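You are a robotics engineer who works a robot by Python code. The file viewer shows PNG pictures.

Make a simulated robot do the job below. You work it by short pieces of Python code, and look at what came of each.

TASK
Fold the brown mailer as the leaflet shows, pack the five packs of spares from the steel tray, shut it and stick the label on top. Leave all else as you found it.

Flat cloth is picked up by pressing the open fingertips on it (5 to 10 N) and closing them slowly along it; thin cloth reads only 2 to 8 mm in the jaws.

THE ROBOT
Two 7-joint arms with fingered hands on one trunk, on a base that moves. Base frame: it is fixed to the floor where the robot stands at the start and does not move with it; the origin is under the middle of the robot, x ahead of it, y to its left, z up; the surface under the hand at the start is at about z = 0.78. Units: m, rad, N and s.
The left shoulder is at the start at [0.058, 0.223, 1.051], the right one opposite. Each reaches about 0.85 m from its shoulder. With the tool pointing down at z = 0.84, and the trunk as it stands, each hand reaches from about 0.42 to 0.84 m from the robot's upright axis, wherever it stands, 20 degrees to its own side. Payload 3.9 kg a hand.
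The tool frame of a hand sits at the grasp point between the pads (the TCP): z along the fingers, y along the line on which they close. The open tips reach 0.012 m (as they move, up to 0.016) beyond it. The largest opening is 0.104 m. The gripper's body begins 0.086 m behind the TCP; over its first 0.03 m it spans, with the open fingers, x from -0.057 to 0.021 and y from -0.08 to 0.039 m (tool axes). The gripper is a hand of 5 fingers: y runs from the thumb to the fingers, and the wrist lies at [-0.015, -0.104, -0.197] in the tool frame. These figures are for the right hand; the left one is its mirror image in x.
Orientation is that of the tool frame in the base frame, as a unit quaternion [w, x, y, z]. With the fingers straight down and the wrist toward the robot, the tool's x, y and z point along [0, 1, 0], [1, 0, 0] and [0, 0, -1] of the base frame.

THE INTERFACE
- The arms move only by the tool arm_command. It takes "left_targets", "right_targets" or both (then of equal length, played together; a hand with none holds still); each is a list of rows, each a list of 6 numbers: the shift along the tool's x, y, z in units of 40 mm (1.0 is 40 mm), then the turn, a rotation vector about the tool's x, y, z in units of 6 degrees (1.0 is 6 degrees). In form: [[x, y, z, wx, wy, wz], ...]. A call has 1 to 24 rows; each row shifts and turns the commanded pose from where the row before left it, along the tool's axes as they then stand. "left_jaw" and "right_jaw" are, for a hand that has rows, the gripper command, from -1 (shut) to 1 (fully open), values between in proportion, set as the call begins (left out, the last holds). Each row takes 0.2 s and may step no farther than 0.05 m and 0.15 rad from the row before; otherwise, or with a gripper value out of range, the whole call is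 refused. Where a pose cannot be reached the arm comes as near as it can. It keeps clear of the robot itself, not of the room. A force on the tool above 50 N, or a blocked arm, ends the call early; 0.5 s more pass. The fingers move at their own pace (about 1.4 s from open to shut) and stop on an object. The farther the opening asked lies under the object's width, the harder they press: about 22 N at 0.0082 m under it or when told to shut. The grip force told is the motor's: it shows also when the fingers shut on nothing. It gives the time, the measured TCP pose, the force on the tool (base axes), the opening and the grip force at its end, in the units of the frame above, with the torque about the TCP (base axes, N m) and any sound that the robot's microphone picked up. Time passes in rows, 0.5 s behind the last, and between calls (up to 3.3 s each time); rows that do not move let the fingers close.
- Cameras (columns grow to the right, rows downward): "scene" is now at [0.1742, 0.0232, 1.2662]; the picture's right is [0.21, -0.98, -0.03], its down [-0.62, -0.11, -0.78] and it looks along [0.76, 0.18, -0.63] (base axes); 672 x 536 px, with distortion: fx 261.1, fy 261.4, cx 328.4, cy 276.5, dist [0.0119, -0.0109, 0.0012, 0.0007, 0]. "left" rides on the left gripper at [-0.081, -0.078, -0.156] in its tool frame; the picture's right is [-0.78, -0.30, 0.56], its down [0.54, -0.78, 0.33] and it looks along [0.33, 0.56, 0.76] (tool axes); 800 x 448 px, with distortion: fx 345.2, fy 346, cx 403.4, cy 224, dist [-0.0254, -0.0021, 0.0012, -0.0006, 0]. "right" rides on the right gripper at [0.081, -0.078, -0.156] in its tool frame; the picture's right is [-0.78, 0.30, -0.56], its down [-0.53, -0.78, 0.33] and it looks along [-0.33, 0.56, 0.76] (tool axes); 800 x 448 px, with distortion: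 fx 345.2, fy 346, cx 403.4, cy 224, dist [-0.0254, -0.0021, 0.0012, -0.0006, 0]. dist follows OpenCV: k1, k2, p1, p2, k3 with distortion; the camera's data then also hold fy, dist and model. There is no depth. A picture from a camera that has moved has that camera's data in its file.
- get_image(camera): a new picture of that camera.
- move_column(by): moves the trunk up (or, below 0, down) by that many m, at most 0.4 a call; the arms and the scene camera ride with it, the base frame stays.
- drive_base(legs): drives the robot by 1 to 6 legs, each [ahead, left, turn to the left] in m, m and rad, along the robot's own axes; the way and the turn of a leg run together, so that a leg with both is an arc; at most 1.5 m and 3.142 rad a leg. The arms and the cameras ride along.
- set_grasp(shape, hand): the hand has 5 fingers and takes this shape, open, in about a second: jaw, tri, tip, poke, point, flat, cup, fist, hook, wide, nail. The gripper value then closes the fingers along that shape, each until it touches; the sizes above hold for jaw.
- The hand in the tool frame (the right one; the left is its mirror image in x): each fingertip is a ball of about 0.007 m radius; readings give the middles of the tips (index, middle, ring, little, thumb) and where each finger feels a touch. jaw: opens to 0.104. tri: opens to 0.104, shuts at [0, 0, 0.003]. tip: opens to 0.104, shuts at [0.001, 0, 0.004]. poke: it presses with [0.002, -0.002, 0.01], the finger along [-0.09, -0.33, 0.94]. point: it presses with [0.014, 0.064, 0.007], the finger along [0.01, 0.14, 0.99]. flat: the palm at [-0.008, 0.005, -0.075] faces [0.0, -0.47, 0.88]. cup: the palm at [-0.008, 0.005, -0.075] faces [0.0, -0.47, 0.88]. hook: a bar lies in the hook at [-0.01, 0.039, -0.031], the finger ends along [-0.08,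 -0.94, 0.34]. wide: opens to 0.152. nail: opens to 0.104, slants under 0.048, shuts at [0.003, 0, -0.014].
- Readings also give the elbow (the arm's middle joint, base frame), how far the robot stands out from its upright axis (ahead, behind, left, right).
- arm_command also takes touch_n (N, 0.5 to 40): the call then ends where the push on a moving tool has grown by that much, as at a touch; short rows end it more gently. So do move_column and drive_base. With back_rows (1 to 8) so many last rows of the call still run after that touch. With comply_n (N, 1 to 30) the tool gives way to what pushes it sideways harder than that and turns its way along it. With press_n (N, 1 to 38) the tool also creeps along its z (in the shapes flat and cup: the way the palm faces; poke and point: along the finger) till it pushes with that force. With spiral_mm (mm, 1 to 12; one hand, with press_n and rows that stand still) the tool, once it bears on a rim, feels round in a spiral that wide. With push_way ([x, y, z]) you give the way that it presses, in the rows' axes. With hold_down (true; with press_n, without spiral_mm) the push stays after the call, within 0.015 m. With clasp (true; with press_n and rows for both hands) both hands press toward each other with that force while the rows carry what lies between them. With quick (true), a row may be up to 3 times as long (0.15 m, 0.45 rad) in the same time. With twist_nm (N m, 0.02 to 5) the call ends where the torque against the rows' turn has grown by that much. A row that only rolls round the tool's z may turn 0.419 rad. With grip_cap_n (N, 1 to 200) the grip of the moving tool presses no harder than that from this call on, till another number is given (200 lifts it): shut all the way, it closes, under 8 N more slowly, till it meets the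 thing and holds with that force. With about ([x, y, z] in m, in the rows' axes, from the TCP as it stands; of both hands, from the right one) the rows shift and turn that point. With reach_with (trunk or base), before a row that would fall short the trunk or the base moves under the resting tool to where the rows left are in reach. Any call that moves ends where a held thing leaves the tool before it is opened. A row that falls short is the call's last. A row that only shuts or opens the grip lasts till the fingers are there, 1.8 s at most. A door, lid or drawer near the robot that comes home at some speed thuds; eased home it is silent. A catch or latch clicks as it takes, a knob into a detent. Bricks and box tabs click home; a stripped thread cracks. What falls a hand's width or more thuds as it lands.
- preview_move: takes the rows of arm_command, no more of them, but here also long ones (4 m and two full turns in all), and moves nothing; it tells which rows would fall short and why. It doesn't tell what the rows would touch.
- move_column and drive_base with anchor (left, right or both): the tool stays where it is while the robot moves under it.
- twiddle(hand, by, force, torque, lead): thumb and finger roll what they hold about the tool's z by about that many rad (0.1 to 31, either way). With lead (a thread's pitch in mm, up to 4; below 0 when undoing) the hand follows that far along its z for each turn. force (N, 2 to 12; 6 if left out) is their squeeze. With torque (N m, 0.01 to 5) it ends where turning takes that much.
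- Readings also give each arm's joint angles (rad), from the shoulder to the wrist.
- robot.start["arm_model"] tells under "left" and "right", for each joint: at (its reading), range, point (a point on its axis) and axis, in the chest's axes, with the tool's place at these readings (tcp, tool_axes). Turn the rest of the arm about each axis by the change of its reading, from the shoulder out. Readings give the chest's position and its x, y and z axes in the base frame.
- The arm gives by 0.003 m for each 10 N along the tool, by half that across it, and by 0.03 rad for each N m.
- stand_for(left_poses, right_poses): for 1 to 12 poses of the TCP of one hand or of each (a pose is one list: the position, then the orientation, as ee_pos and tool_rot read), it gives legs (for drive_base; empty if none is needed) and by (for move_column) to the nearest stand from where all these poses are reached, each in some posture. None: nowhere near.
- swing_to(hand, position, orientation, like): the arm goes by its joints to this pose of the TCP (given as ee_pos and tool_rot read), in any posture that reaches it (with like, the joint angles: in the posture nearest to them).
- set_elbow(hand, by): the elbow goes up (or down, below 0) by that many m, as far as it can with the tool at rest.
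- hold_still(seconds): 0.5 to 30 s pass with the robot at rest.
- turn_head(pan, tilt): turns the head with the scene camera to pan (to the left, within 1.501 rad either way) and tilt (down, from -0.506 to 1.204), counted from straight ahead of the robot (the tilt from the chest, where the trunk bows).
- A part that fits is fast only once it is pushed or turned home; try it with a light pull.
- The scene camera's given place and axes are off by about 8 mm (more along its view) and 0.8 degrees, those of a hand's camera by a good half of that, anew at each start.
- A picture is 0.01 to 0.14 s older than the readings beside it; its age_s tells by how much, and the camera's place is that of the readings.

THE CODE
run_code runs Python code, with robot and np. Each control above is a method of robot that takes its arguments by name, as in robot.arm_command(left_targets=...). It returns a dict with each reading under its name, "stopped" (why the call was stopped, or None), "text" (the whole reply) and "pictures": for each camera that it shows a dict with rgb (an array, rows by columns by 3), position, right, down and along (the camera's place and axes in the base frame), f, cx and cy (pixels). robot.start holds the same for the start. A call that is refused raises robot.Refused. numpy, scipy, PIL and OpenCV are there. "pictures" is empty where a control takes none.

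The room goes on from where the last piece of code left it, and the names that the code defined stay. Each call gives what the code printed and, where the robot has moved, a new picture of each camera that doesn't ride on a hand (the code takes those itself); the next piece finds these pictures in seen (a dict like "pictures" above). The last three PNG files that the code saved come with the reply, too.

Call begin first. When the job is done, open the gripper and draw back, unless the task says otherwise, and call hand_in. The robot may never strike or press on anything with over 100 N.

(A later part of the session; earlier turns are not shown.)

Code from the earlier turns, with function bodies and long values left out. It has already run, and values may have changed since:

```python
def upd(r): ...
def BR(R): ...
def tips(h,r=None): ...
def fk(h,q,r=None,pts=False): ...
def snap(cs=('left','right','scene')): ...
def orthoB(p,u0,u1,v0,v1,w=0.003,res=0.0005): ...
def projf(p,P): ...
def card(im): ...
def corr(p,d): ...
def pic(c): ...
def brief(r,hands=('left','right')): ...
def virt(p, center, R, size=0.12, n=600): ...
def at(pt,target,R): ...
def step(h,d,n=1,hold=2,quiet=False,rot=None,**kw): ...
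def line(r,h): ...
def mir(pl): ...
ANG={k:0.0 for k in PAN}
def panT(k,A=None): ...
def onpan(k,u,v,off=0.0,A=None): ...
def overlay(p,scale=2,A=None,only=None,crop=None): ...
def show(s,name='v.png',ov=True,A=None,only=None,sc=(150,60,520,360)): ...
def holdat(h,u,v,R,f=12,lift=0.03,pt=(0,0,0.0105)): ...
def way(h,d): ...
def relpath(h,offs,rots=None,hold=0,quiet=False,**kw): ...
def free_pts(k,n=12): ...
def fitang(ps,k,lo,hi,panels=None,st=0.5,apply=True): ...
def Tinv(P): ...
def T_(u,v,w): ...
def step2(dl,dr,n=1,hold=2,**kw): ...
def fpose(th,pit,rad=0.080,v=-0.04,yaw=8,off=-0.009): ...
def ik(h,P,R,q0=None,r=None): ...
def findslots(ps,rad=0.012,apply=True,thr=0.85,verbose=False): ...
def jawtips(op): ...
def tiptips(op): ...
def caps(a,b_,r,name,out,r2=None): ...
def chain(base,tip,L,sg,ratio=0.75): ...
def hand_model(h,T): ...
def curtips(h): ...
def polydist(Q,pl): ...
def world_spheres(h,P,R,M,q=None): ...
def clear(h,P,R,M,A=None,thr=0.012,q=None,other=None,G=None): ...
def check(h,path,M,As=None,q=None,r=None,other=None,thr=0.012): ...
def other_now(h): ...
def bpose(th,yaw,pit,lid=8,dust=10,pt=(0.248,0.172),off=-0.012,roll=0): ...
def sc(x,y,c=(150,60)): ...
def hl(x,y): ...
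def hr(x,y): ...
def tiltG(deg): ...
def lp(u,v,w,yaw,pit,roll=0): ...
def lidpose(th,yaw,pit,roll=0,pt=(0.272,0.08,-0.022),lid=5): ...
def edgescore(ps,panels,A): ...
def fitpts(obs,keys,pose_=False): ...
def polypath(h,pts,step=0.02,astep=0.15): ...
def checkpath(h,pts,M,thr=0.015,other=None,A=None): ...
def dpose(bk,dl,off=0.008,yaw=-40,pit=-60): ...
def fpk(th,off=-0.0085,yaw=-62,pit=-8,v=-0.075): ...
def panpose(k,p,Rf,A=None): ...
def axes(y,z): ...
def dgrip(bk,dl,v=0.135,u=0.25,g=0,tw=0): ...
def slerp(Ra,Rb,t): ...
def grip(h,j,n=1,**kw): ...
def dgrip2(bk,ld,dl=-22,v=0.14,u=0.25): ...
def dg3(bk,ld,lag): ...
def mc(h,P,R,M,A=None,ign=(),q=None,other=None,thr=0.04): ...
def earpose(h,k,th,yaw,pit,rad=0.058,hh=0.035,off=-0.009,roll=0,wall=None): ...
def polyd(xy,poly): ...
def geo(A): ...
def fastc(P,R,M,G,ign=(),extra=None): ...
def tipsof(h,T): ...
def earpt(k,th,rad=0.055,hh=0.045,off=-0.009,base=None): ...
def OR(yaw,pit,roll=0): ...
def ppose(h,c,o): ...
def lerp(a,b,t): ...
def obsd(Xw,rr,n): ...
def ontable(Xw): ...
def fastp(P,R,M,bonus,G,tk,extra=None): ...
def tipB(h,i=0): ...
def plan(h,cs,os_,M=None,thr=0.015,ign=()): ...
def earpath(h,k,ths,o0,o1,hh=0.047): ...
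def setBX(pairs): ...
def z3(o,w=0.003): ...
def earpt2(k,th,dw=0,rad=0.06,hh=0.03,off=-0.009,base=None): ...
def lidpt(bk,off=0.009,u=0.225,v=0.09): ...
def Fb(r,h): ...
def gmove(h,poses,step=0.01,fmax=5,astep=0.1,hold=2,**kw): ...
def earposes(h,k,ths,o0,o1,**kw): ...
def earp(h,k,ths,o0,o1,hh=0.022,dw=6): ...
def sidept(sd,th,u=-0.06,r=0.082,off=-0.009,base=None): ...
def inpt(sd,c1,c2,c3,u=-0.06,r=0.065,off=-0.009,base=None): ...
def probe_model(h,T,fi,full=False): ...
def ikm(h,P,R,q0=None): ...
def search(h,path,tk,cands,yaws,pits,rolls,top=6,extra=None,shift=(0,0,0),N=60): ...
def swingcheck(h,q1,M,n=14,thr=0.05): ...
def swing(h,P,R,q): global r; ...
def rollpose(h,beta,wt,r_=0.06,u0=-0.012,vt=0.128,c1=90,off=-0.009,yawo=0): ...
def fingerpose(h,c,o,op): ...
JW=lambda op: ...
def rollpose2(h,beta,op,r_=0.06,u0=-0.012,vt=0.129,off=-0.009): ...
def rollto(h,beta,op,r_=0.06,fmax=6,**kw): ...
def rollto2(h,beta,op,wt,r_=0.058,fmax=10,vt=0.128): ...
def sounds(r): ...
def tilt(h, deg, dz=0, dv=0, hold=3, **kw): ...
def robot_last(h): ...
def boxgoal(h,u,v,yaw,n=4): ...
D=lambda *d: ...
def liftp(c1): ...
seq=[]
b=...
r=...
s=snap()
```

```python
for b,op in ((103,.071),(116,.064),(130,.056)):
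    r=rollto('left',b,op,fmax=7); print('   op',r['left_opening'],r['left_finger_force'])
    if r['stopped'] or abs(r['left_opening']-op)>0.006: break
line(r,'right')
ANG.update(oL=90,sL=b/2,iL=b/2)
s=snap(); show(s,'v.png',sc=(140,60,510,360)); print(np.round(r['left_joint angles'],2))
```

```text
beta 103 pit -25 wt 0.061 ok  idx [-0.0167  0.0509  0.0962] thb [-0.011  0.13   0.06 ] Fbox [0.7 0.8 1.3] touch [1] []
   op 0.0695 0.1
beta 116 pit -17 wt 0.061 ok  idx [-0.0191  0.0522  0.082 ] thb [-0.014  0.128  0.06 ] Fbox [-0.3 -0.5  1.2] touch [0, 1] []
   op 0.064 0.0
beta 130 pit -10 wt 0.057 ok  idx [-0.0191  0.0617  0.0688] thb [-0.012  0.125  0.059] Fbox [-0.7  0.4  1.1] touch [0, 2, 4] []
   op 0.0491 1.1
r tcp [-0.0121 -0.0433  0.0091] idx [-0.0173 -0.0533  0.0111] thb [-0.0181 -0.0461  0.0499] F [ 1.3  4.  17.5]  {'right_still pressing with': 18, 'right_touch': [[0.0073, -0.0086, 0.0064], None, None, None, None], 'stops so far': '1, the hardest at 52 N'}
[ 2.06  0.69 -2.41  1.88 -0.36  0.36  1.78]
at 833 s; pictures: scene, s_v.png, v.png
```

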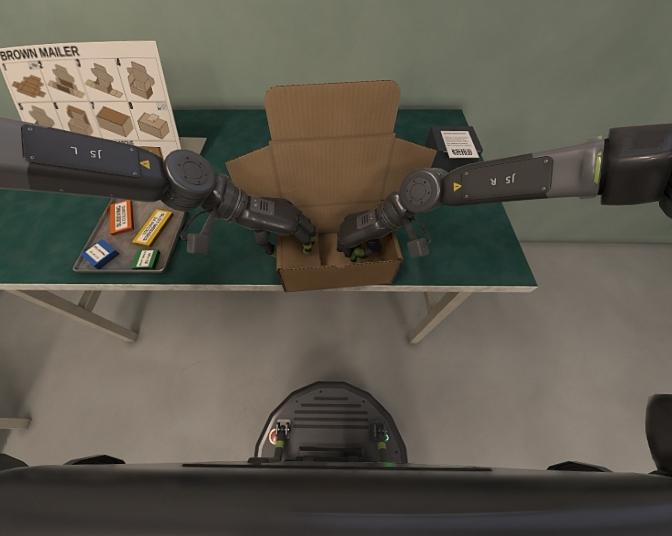

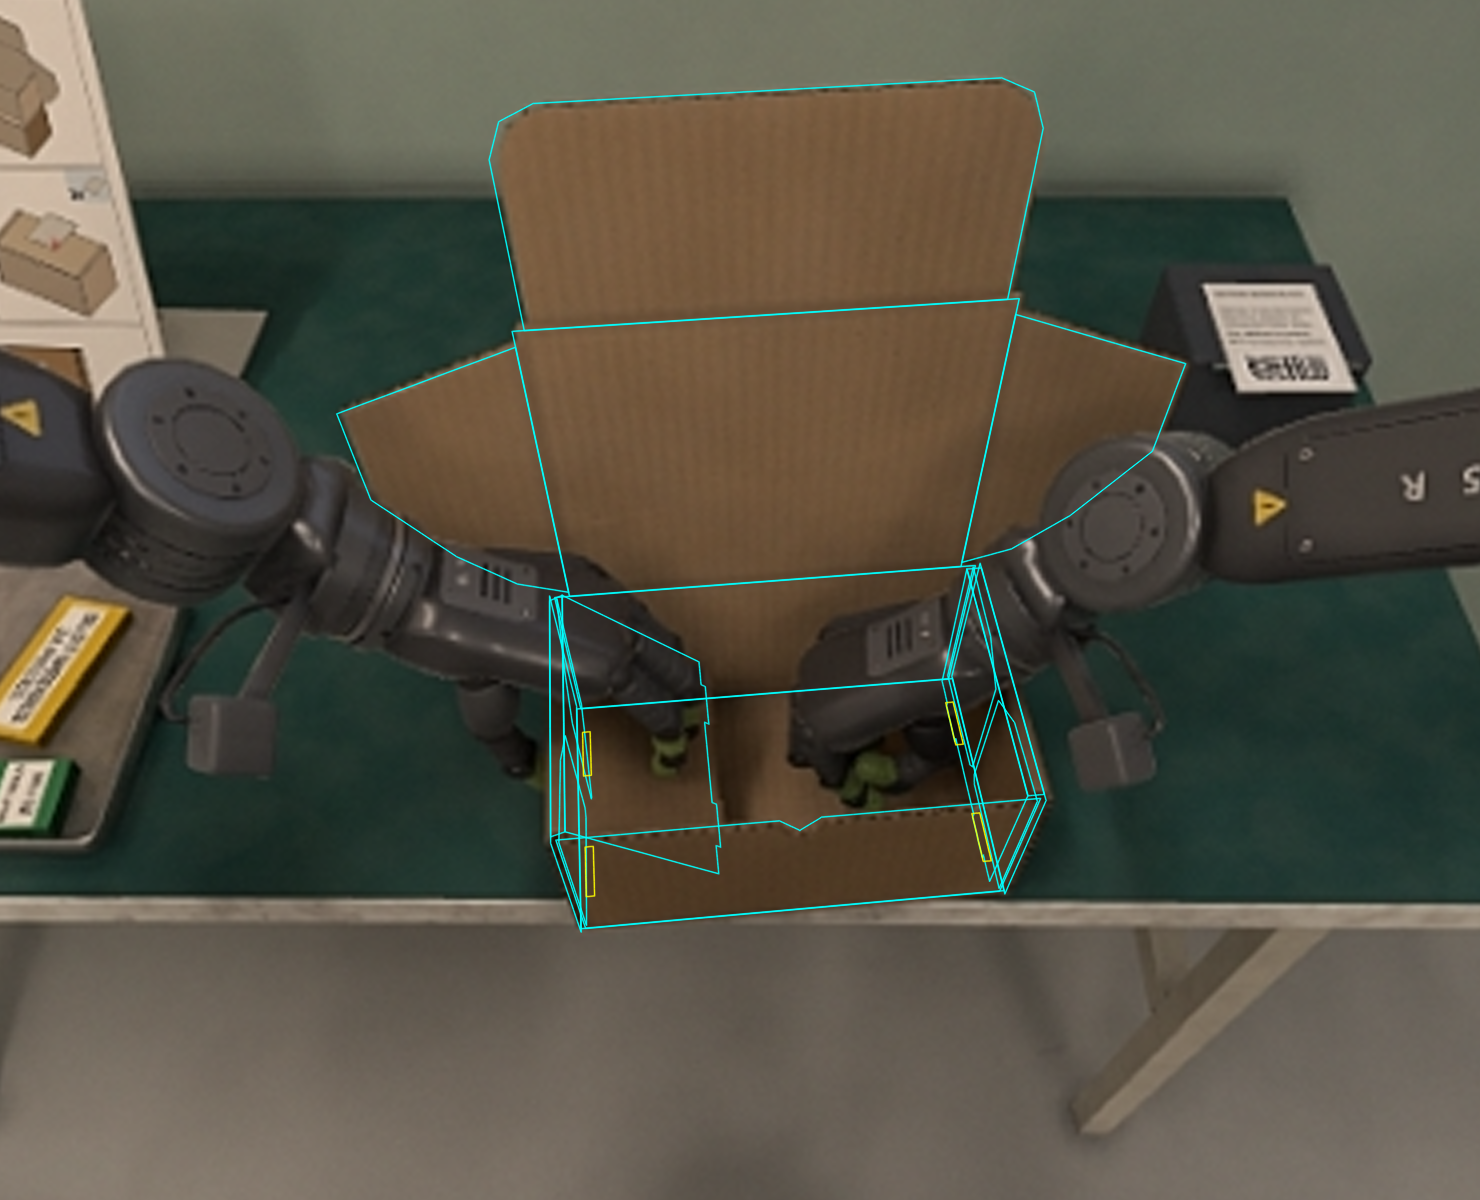

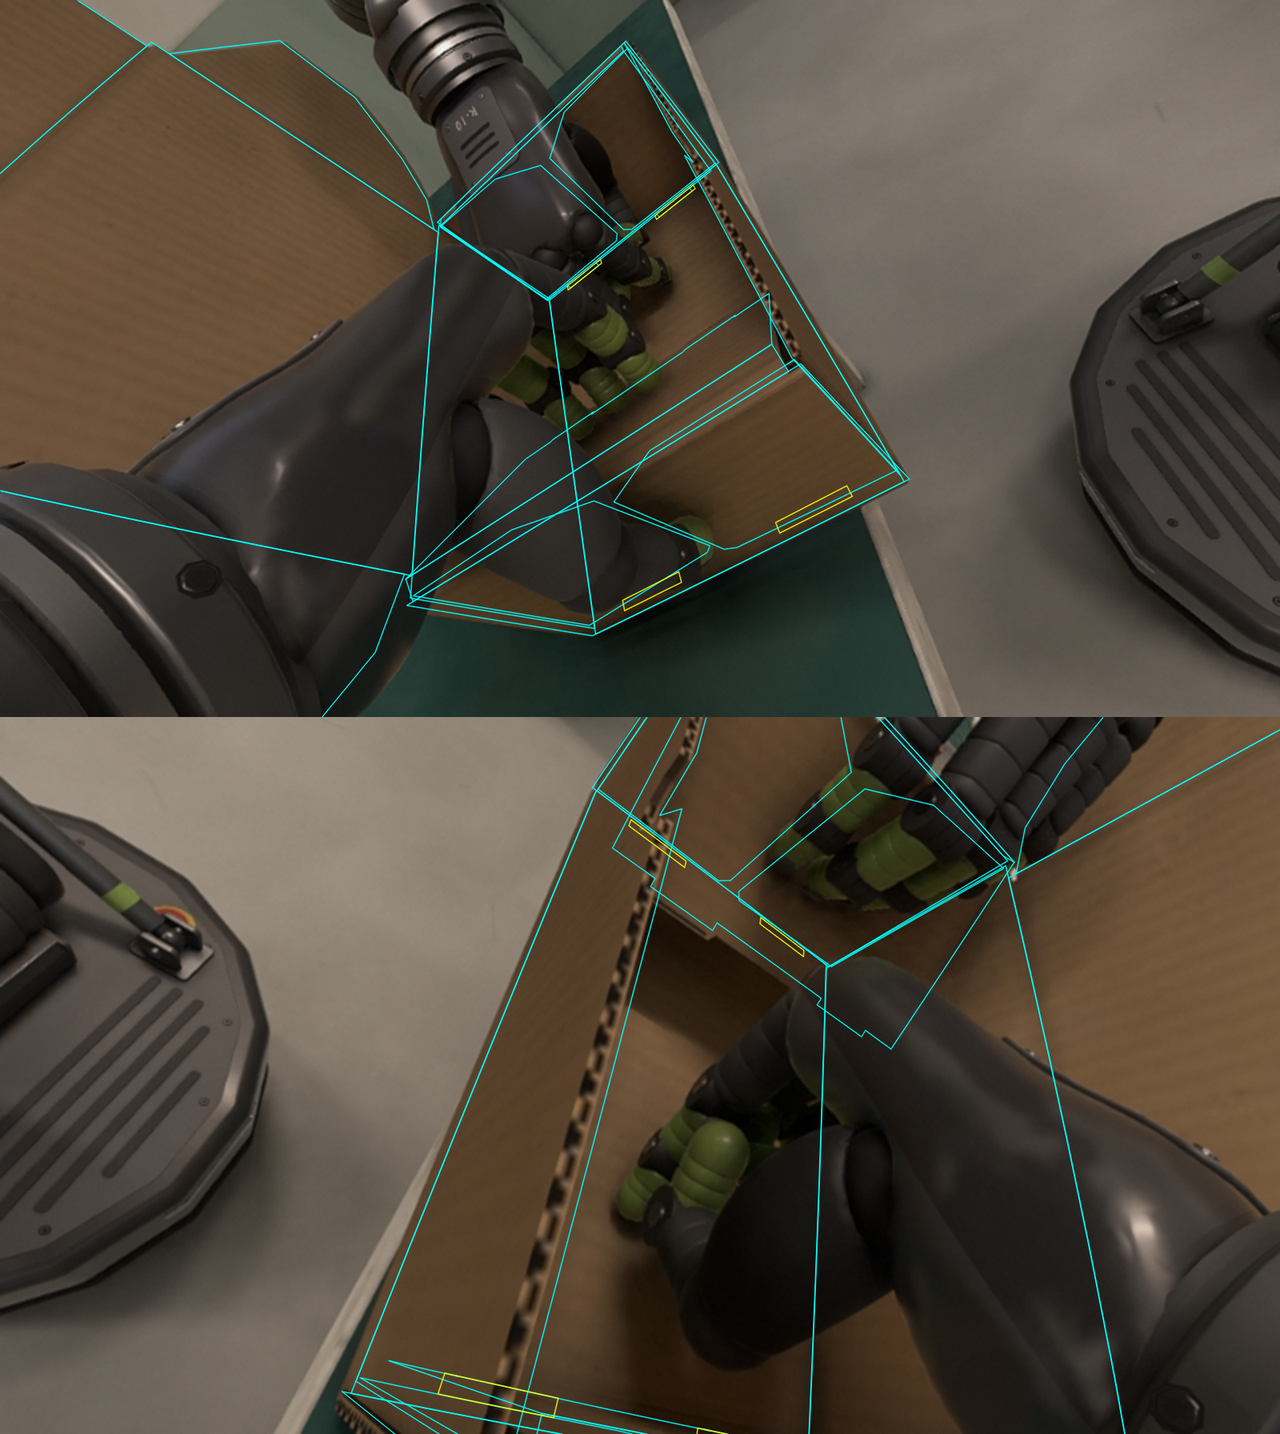

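```python
rollto.last=0.056
for b,op,wt in ((145,.045,.054),(152,.038,.051),(159,.031,.049),(166,.025,.047)):
    r=rollto2('left',b,op,wt,r_=0.056,vt=0.129)
    if r['stopped']: break
line(r,'left'); line(r,'right'); print(sounds(r))
ANG.update(oL=90,sL=b/2,iL=b/2)
s=snap(); show(s,'v.png',sc=(140,60,510,360)); print(np.round(r['left_joint angles'],2))
```

```text
beta 145 pit -5 op2 0.043 ok  idx [-0.0172  0.0706  0.0603] thb [-0.012  0.126  0.057] Fbox [-0.6 -1.   2.3] touch [0, 1, 4] []
   op 0.0402 gf 2.1
beta 152 pit -3 op2 0.038 ok  idx [-0.0192  0.0779  0.053 ] thb [-0.013  0.125  0.052] Fbox [ 0.8 -0.1  1.5] touch [0, 1, 4] []
   op 0.0358 gf 2.1
beta 159 pit -1 op2 0.032 ok  idx [-0.018   0.087   0.0474] thb [-0.012  0.124  0.049] Fbox [0.1 2.5 2.7] touch [0, 4] []
   op 0.0297 gf 5.4
beta 166 pit 1 op2 0.026 ok  idx [-0.0179  0.0881  0.0465] thb [-0.014  0.124  0.049] Fbox [-0.8  1.8  3.4] touch [0, 1, 4] []
   op 0.0249 gf 6.7
l tcp [-0.0122  0.1067  0.0505] idx [-0.0179  0.0881  0.0465] thb [-0.0139  0.124   0.0488] F [-0.8  1.8  3.4]  {'left_touch': [[-0.0058, 0.0129, 0.0047], [0.0112, 0.012, 0.0049], None, None, [-0.0001, -0.0108, 0.0023]], 'stops so far': '1, the hardest at 52 N'}
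r tcp [-0.0129 -0.0441  0.0087] idx [-0.0172 -0.0534  0.0104] thb [-0.019  -0.0468  0.0495] F [ 0.9  4.2 17.4]  {'right_still pressing with': 18, 'right_touch': [[0.007, -0.0088, 0.0056], None, None, None, None], 'stops so far': '1, the hardest at 52 N'}
[]
[ 2.16  0.52 -2.56  1.86 -0.37  0.35  1.9 ]
at 837 s; pictures: scene, s_v.png, v.png
```

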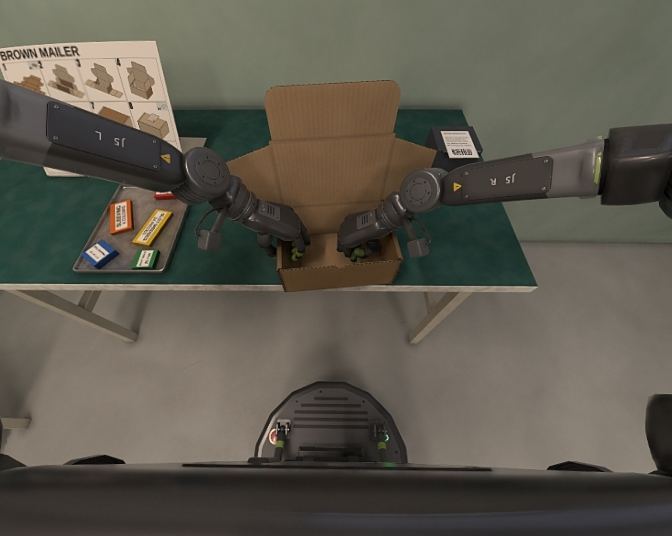

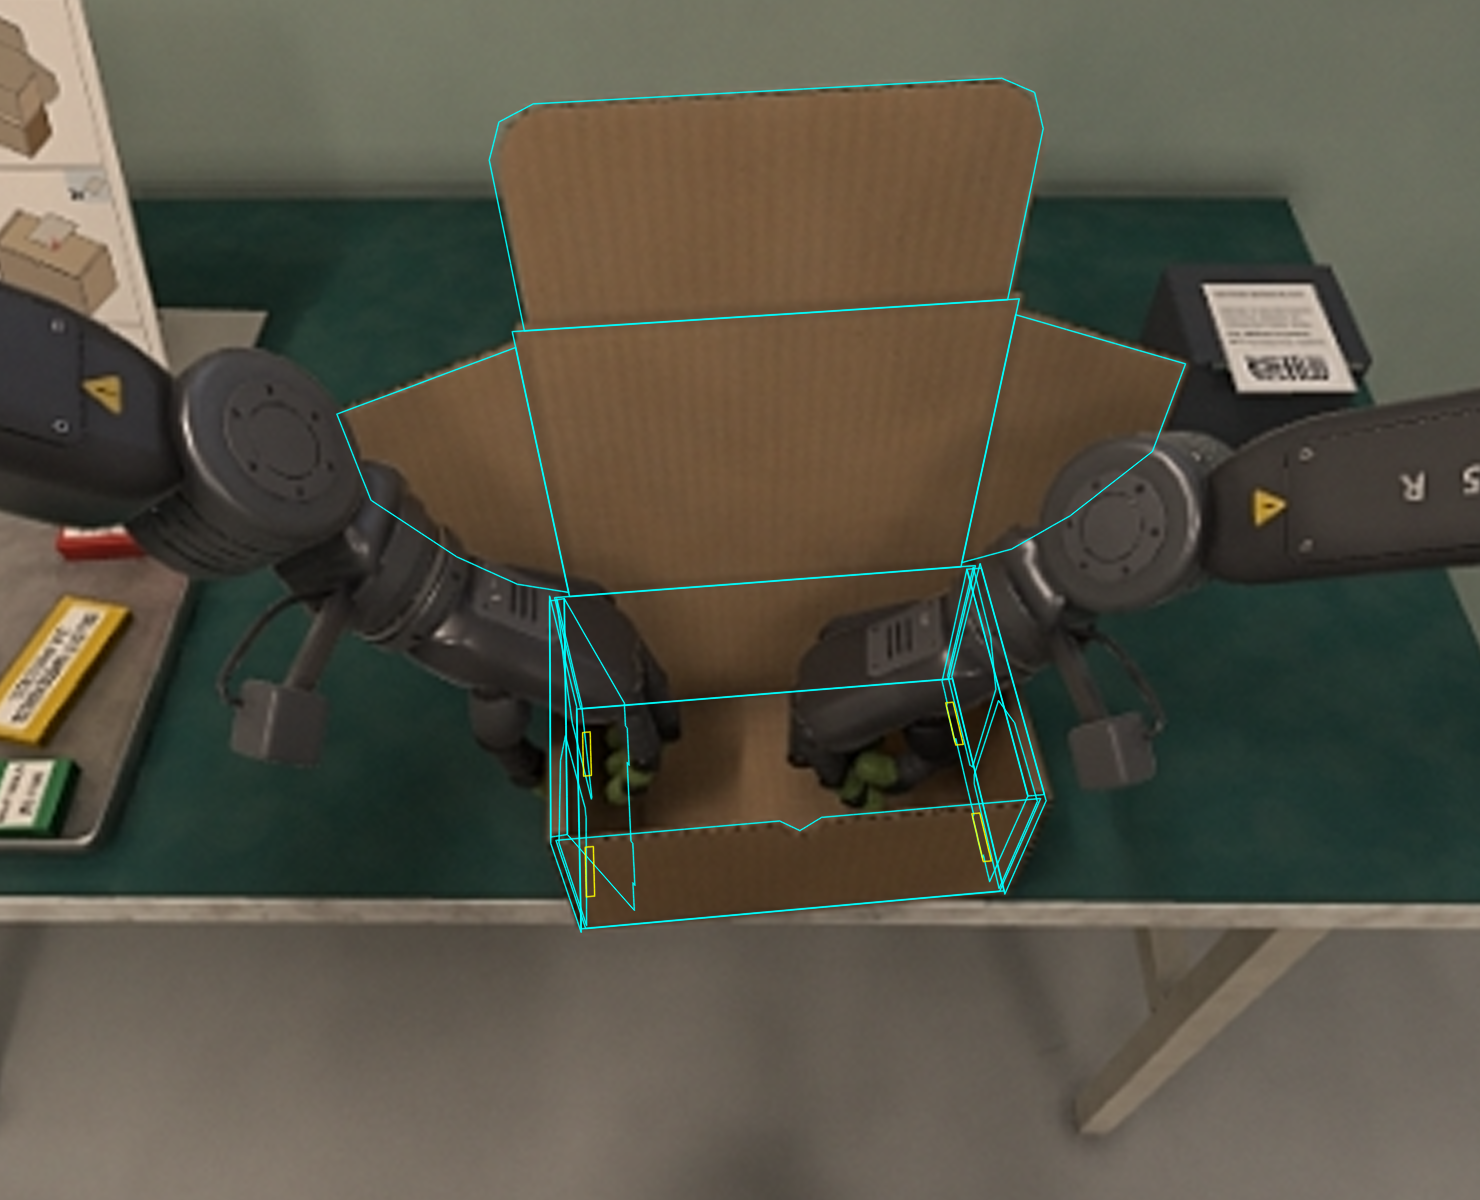

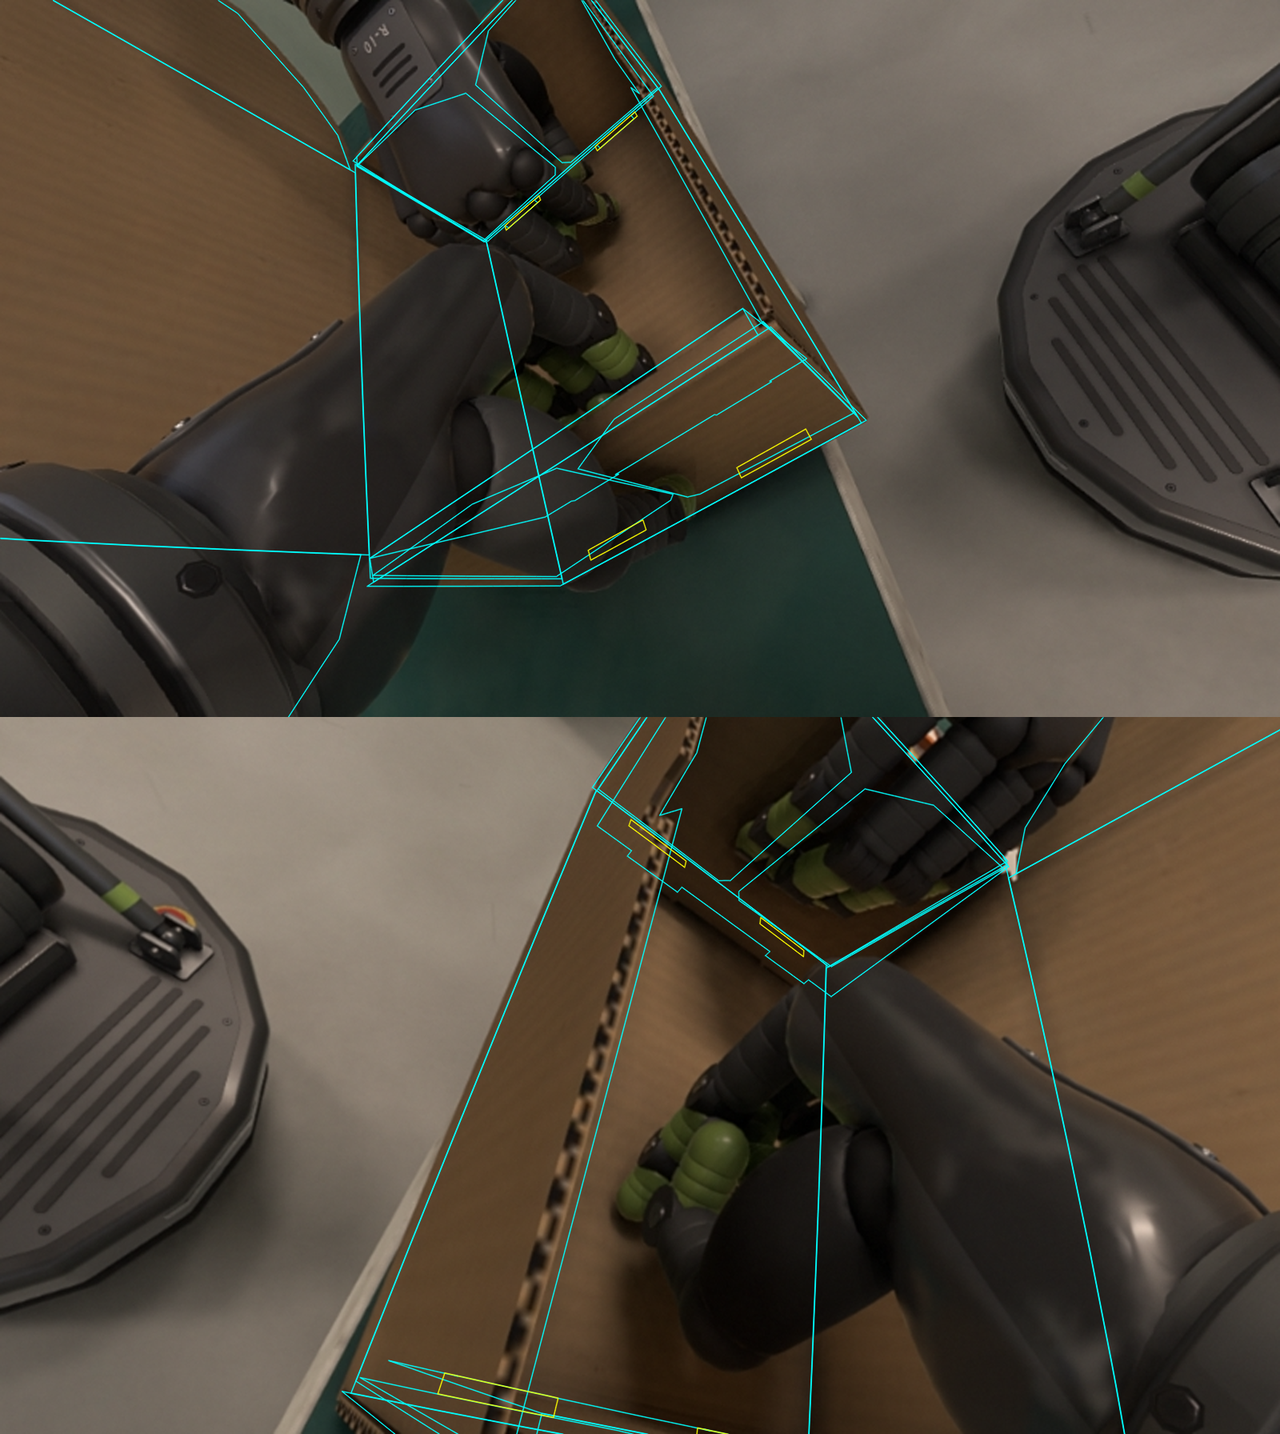

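```python
r=step('left',(0,0.003,0.0005),n=2,hold=4,left_jaw=-1,grip_cap_n=200); print(r['left_opening'],r['left_finger_force'],sounds(r))
for i in range(5):
    if r['left_opening']<0.008: break
    r=tilt('left',-2,dz=0.0007,dv=0.0003)
    if r['stopped'] or np.linalg.norm(Fb(r,'left'))>14: break
line(r,'right')
s=snap(); ANG.update(oL=90,sL=90,iL=90); show(s,'v.png',sc=(140,60,510,360))
```

```text
l tcp [-0.0123  0.1086  0.0513] idx [-0.0194  0.0916  0.0478] thb [-0.0121  0.1239  0.0498] F [-0.9 -2.4 -0.1]  {'left_touch': [[-0.0069, 0.0128, 0.0051], [0.0119, 0.0133, 0.0032], [0.0281, 0.0127, 0.0023], None, [-0.0005, -0.0096, 0.0022]], 'stops so far': '1, the hardest at 52 N'}
0.0217 21.5 []
l tcp [-0.0126  0.1089  0.0533] idx [-0.0174  0.094   0.0505] thb [-0.0126  0.1225  0.0514] F [-0.8 -1.5  0. ]  {'left_touch': [[-0.0051, 0.0111, 0.0045], [0.0117, 0.0103, 0.004], [0.0268, 0.0096, 0.0006], None, [0.0001, -0.0095, 0.0026]], 'stops so far': '1, the hardest at 52 N'}
0.0168 21.5 []
l tcp [-0.0121  0.1105  0.0525] idx [-0.0184  0.0972  0.0484] thb [-0.0121  0.1233  0.051 ] F [-1.3 -0.9  0.1]  {'left_touch': [[-0.006, 0.009, 0.0036], [0.0106, 0.0088, 0.0032], [0.0272, 0.0084, -0.0003], [0.0435, 0.0083, -0.0118], [0.0001, -0.0084, 0.0017]], 'stops so far': '1, the hardest at 52 N'}
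0.0145 22.0 []
l tcp [-0.0122  0.1113  0.0544] idx [-0.0188  0.0998  0.0517] thb [-0.0121  0.1214  0.0516] F [-0.2  1.3 -0.3]  {'left_touch': [[-0.0063, 0.0072, 0.0035], [0.0111, 0.0066, 0.0017], [0.0271, 0.0077, -0.0005], [0.0427, 0.0067, -0.0137], [-0.0002, -0.006, 0.0018]], 'stops so far': '1, the hardest at 52 N'}
0.014 22.5 []
l tcp [-0.0111  0.1111  0.0545] idx [-0.0167  0.104   0.0529] thb [-0.0109  0.1203  0.0514] F [-0.7  3.3  0.2]  {'left_touch': [[-0.0054, 0.0045, 0.0019], [0.0093, 0.0041, 0.0011], [0.0271, 0.0052, -0.002], [0.0439, 0.006, -0.0133], [0.0, -0.0059, 0.0028]], 'stops so far': '1, the hardest at 52 N'}
0.0097 22.3 []
l tcp [-0.0114  0.1114  0.0552] idx [-0.0161  0.1019  0.0537] thb [-0.0111  0.1204  0.0517] F [-0.1  1.8  0.3]  {'left_touch': [[-0.0057, 0.0047, 0.0025], [0.0097, 0.0042, 0.0019], [0.0275, 0.0054, -0.0008], [0.0438, 0.0072, -0.0121], [0.0006, -0.0047, 0.0033]], 'stops so far': '1, the hardest at 52 N'}
0.0081 22.4 []
r tcp [-0.0105 -0.0436  0.0098] idx [-0.0165 -0.0527  0.0116] thb [-0.0164 -0.0462  0.0506] F [-0.1  3.1 18.1]  {'right_still pressing with': 18, 'right_touch': [[0.0067, -0.0103, 0.0048], None, None, None, None], 'stops so far': '1, the hardest at 52 N'}
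at 844 s; pictures: scene, s_v.png, v.png
```

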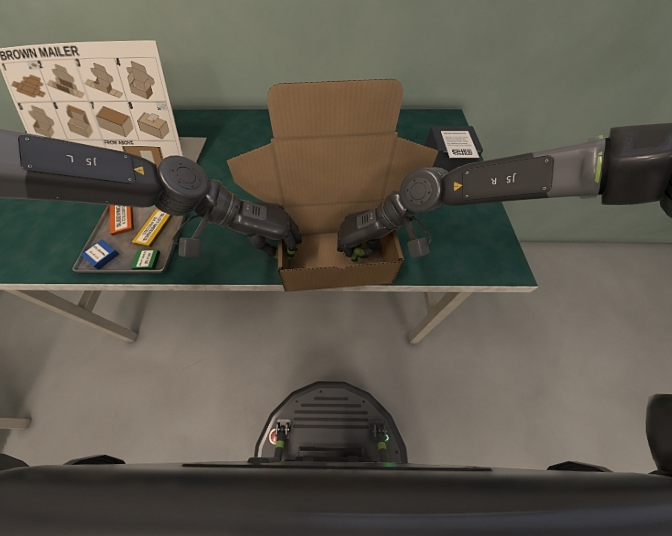

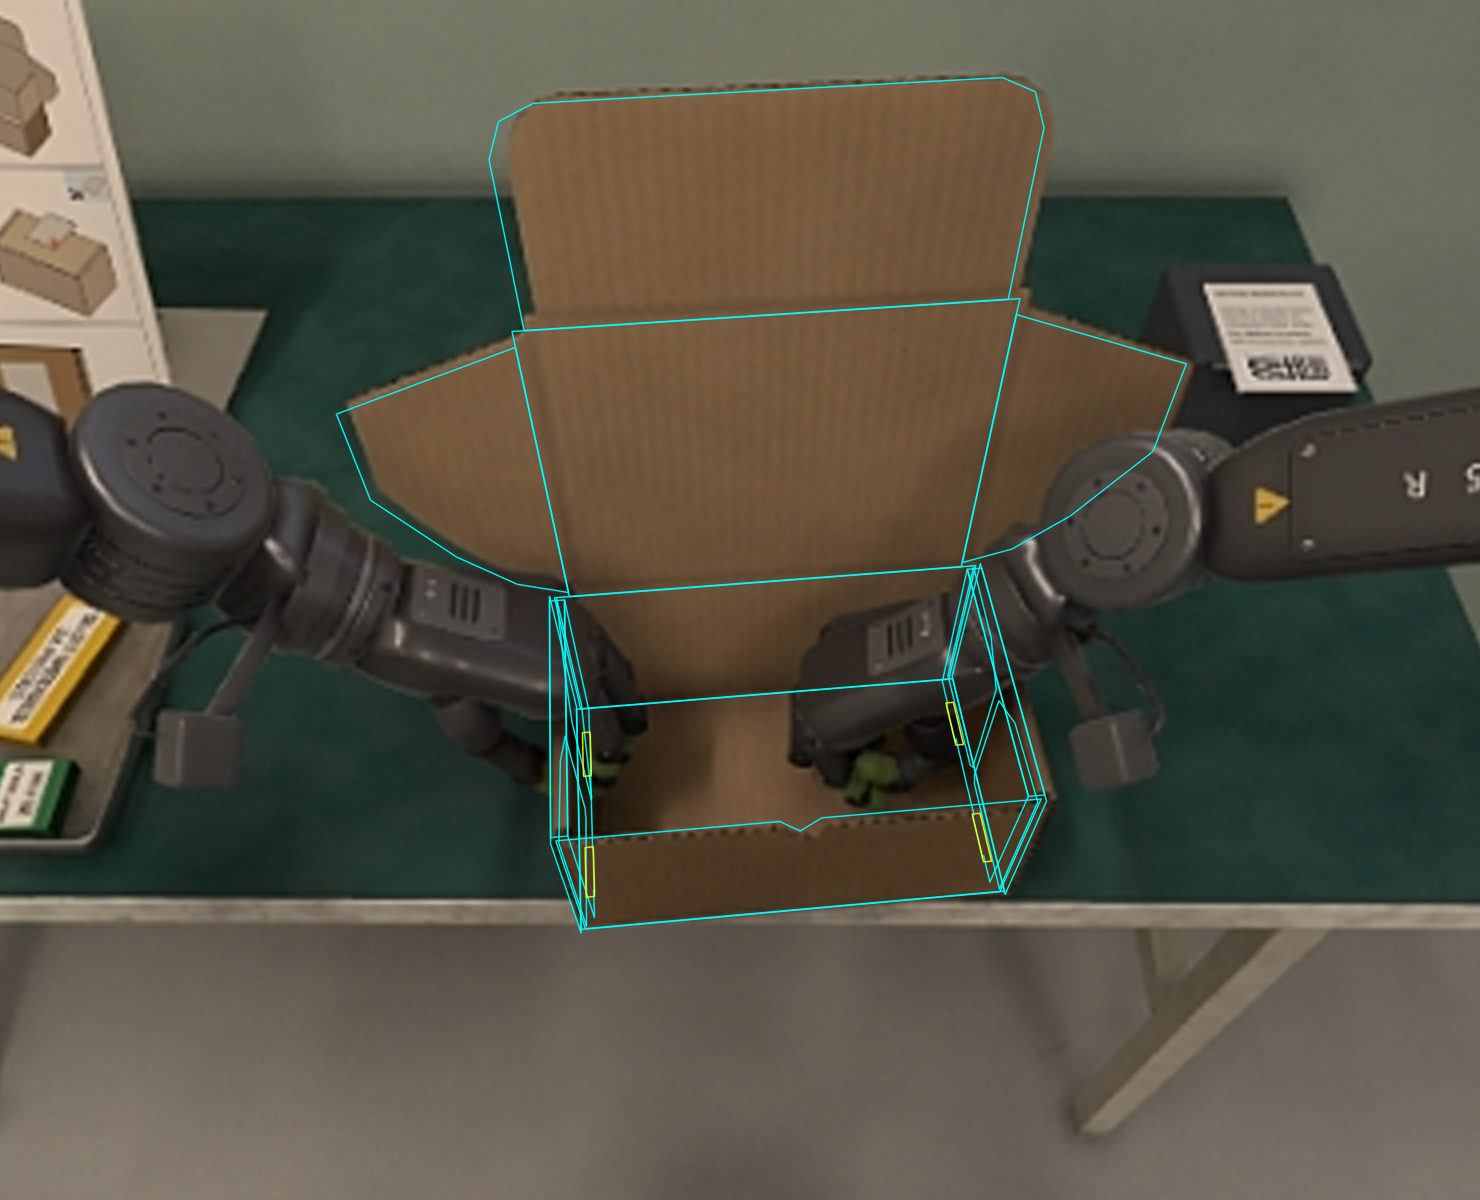

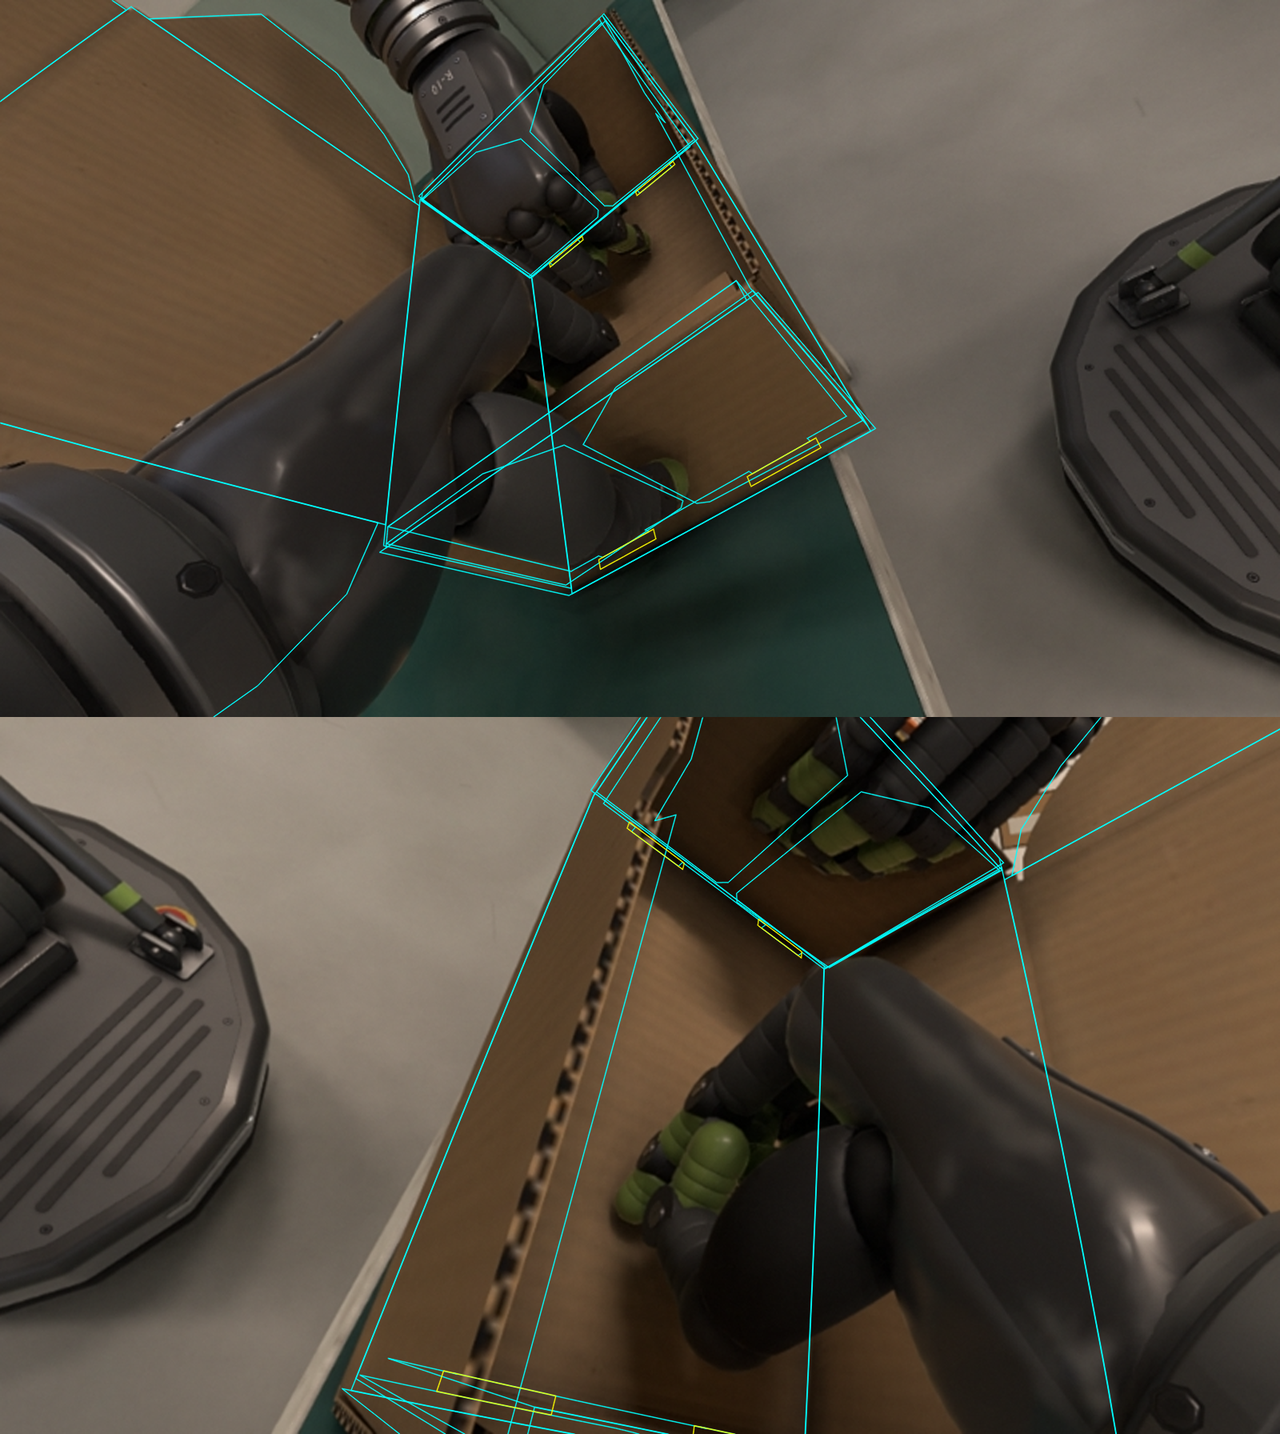

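```python
for i in range(4):
    r=tilt('left',2,dz=-0.0006,dv=0.0005)
    if r['stopped'] or np.linalg.norm(Fb(r,'left'))>14: break
line(r,'right'); print(r.get('heard'))
s=snap(); show(s,'v.png',sc=(140,60,510,360))
```

```text
l tcp [-0.012   0.1118  0.0545] idx [-0.0171  0.1033  0.0525] thb [-0.0125  0.1217  0.0498] F [-0.2  2.7 -0. ]  {'left_touch': [[-0.0048, 0.0039, 0.0017], [0.0102, 0.0039, 0.0016], [0.0268, 0.0042, -0.0015], [0.0434, 0.0063, -0.0119], [0.0004, -0.0064, 0.0027]], 'stops so far': '1, the hardest at 52 N'}
0.0078 22.3 []
l tcp [-0.0115  0.1114  0.0531] idx [-0.0178  0.1026  0.0508] thb [-0.012   0.1214  0.0488] F [0.  1.1 0. ]  {'left_touch': [[-0.006, 0.0039, 0.0032], [0.0099, 0.0041, 0.0022], [0.0267, 0.0038, -0.0003], [0.043, 0.0058, -0.0128], [-0.0008, -0.0053, 0.0027]], 'stops so far': '1, the hardest at 52 N'}
0.007 21.9 []
l tcp [-0.0126  0.1116  0.0527] idx [-0.019   0.103   0.0501] thb [-0.0121  0.1202  0.0492] F [ 0.5 -0.3  0.1]  {'left_touch': [[-0.0059, 0.0037, 0.0032], [0.0099, 0.0039, 0.0021], [0.0274, 0.0035, -0.0014], [0.0428, 0.0056, -0.0127], [-0.0005, -0.0051, 0.0027]], 'stops so far': '1, the hardest at 52 N'}
0.0067 21.7 []
l tcp [-0.0127  0.1117  0.0525] idx [-0.0189  0.1024  0.0498] thb [-0.0122  0.1204  0.0493] F [ 1.  -1.7  0.2]  {'left_touch': [[-0.0056, 0.004, 0.0028], [0.0098, 0.004, 0.002], [0.0269, 0.0044, -0.0011], [0.0425, 0.0034, -0.0122], [-0.0004, -0.0052, 0.0029]], 'stops so far': '1, the hardest at 52 N'}
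0.0069 22.0 []
r tcp [-0.0107 -0.0446  0.0089] idx [-0.0156 -0.0531  0.0104] thb [-0.0167 -0.0473  0.0497] F [-1.2  1.3 18.8]  {'right_still pressing with': 18, 'right_touch': [[0.0073, -0.0079, 0.0066], None, None, None, None], 'stops so far': '1, the hardest at 52 N'}
None
at 850 s; pictures: scene, s_v.png, v.png
```

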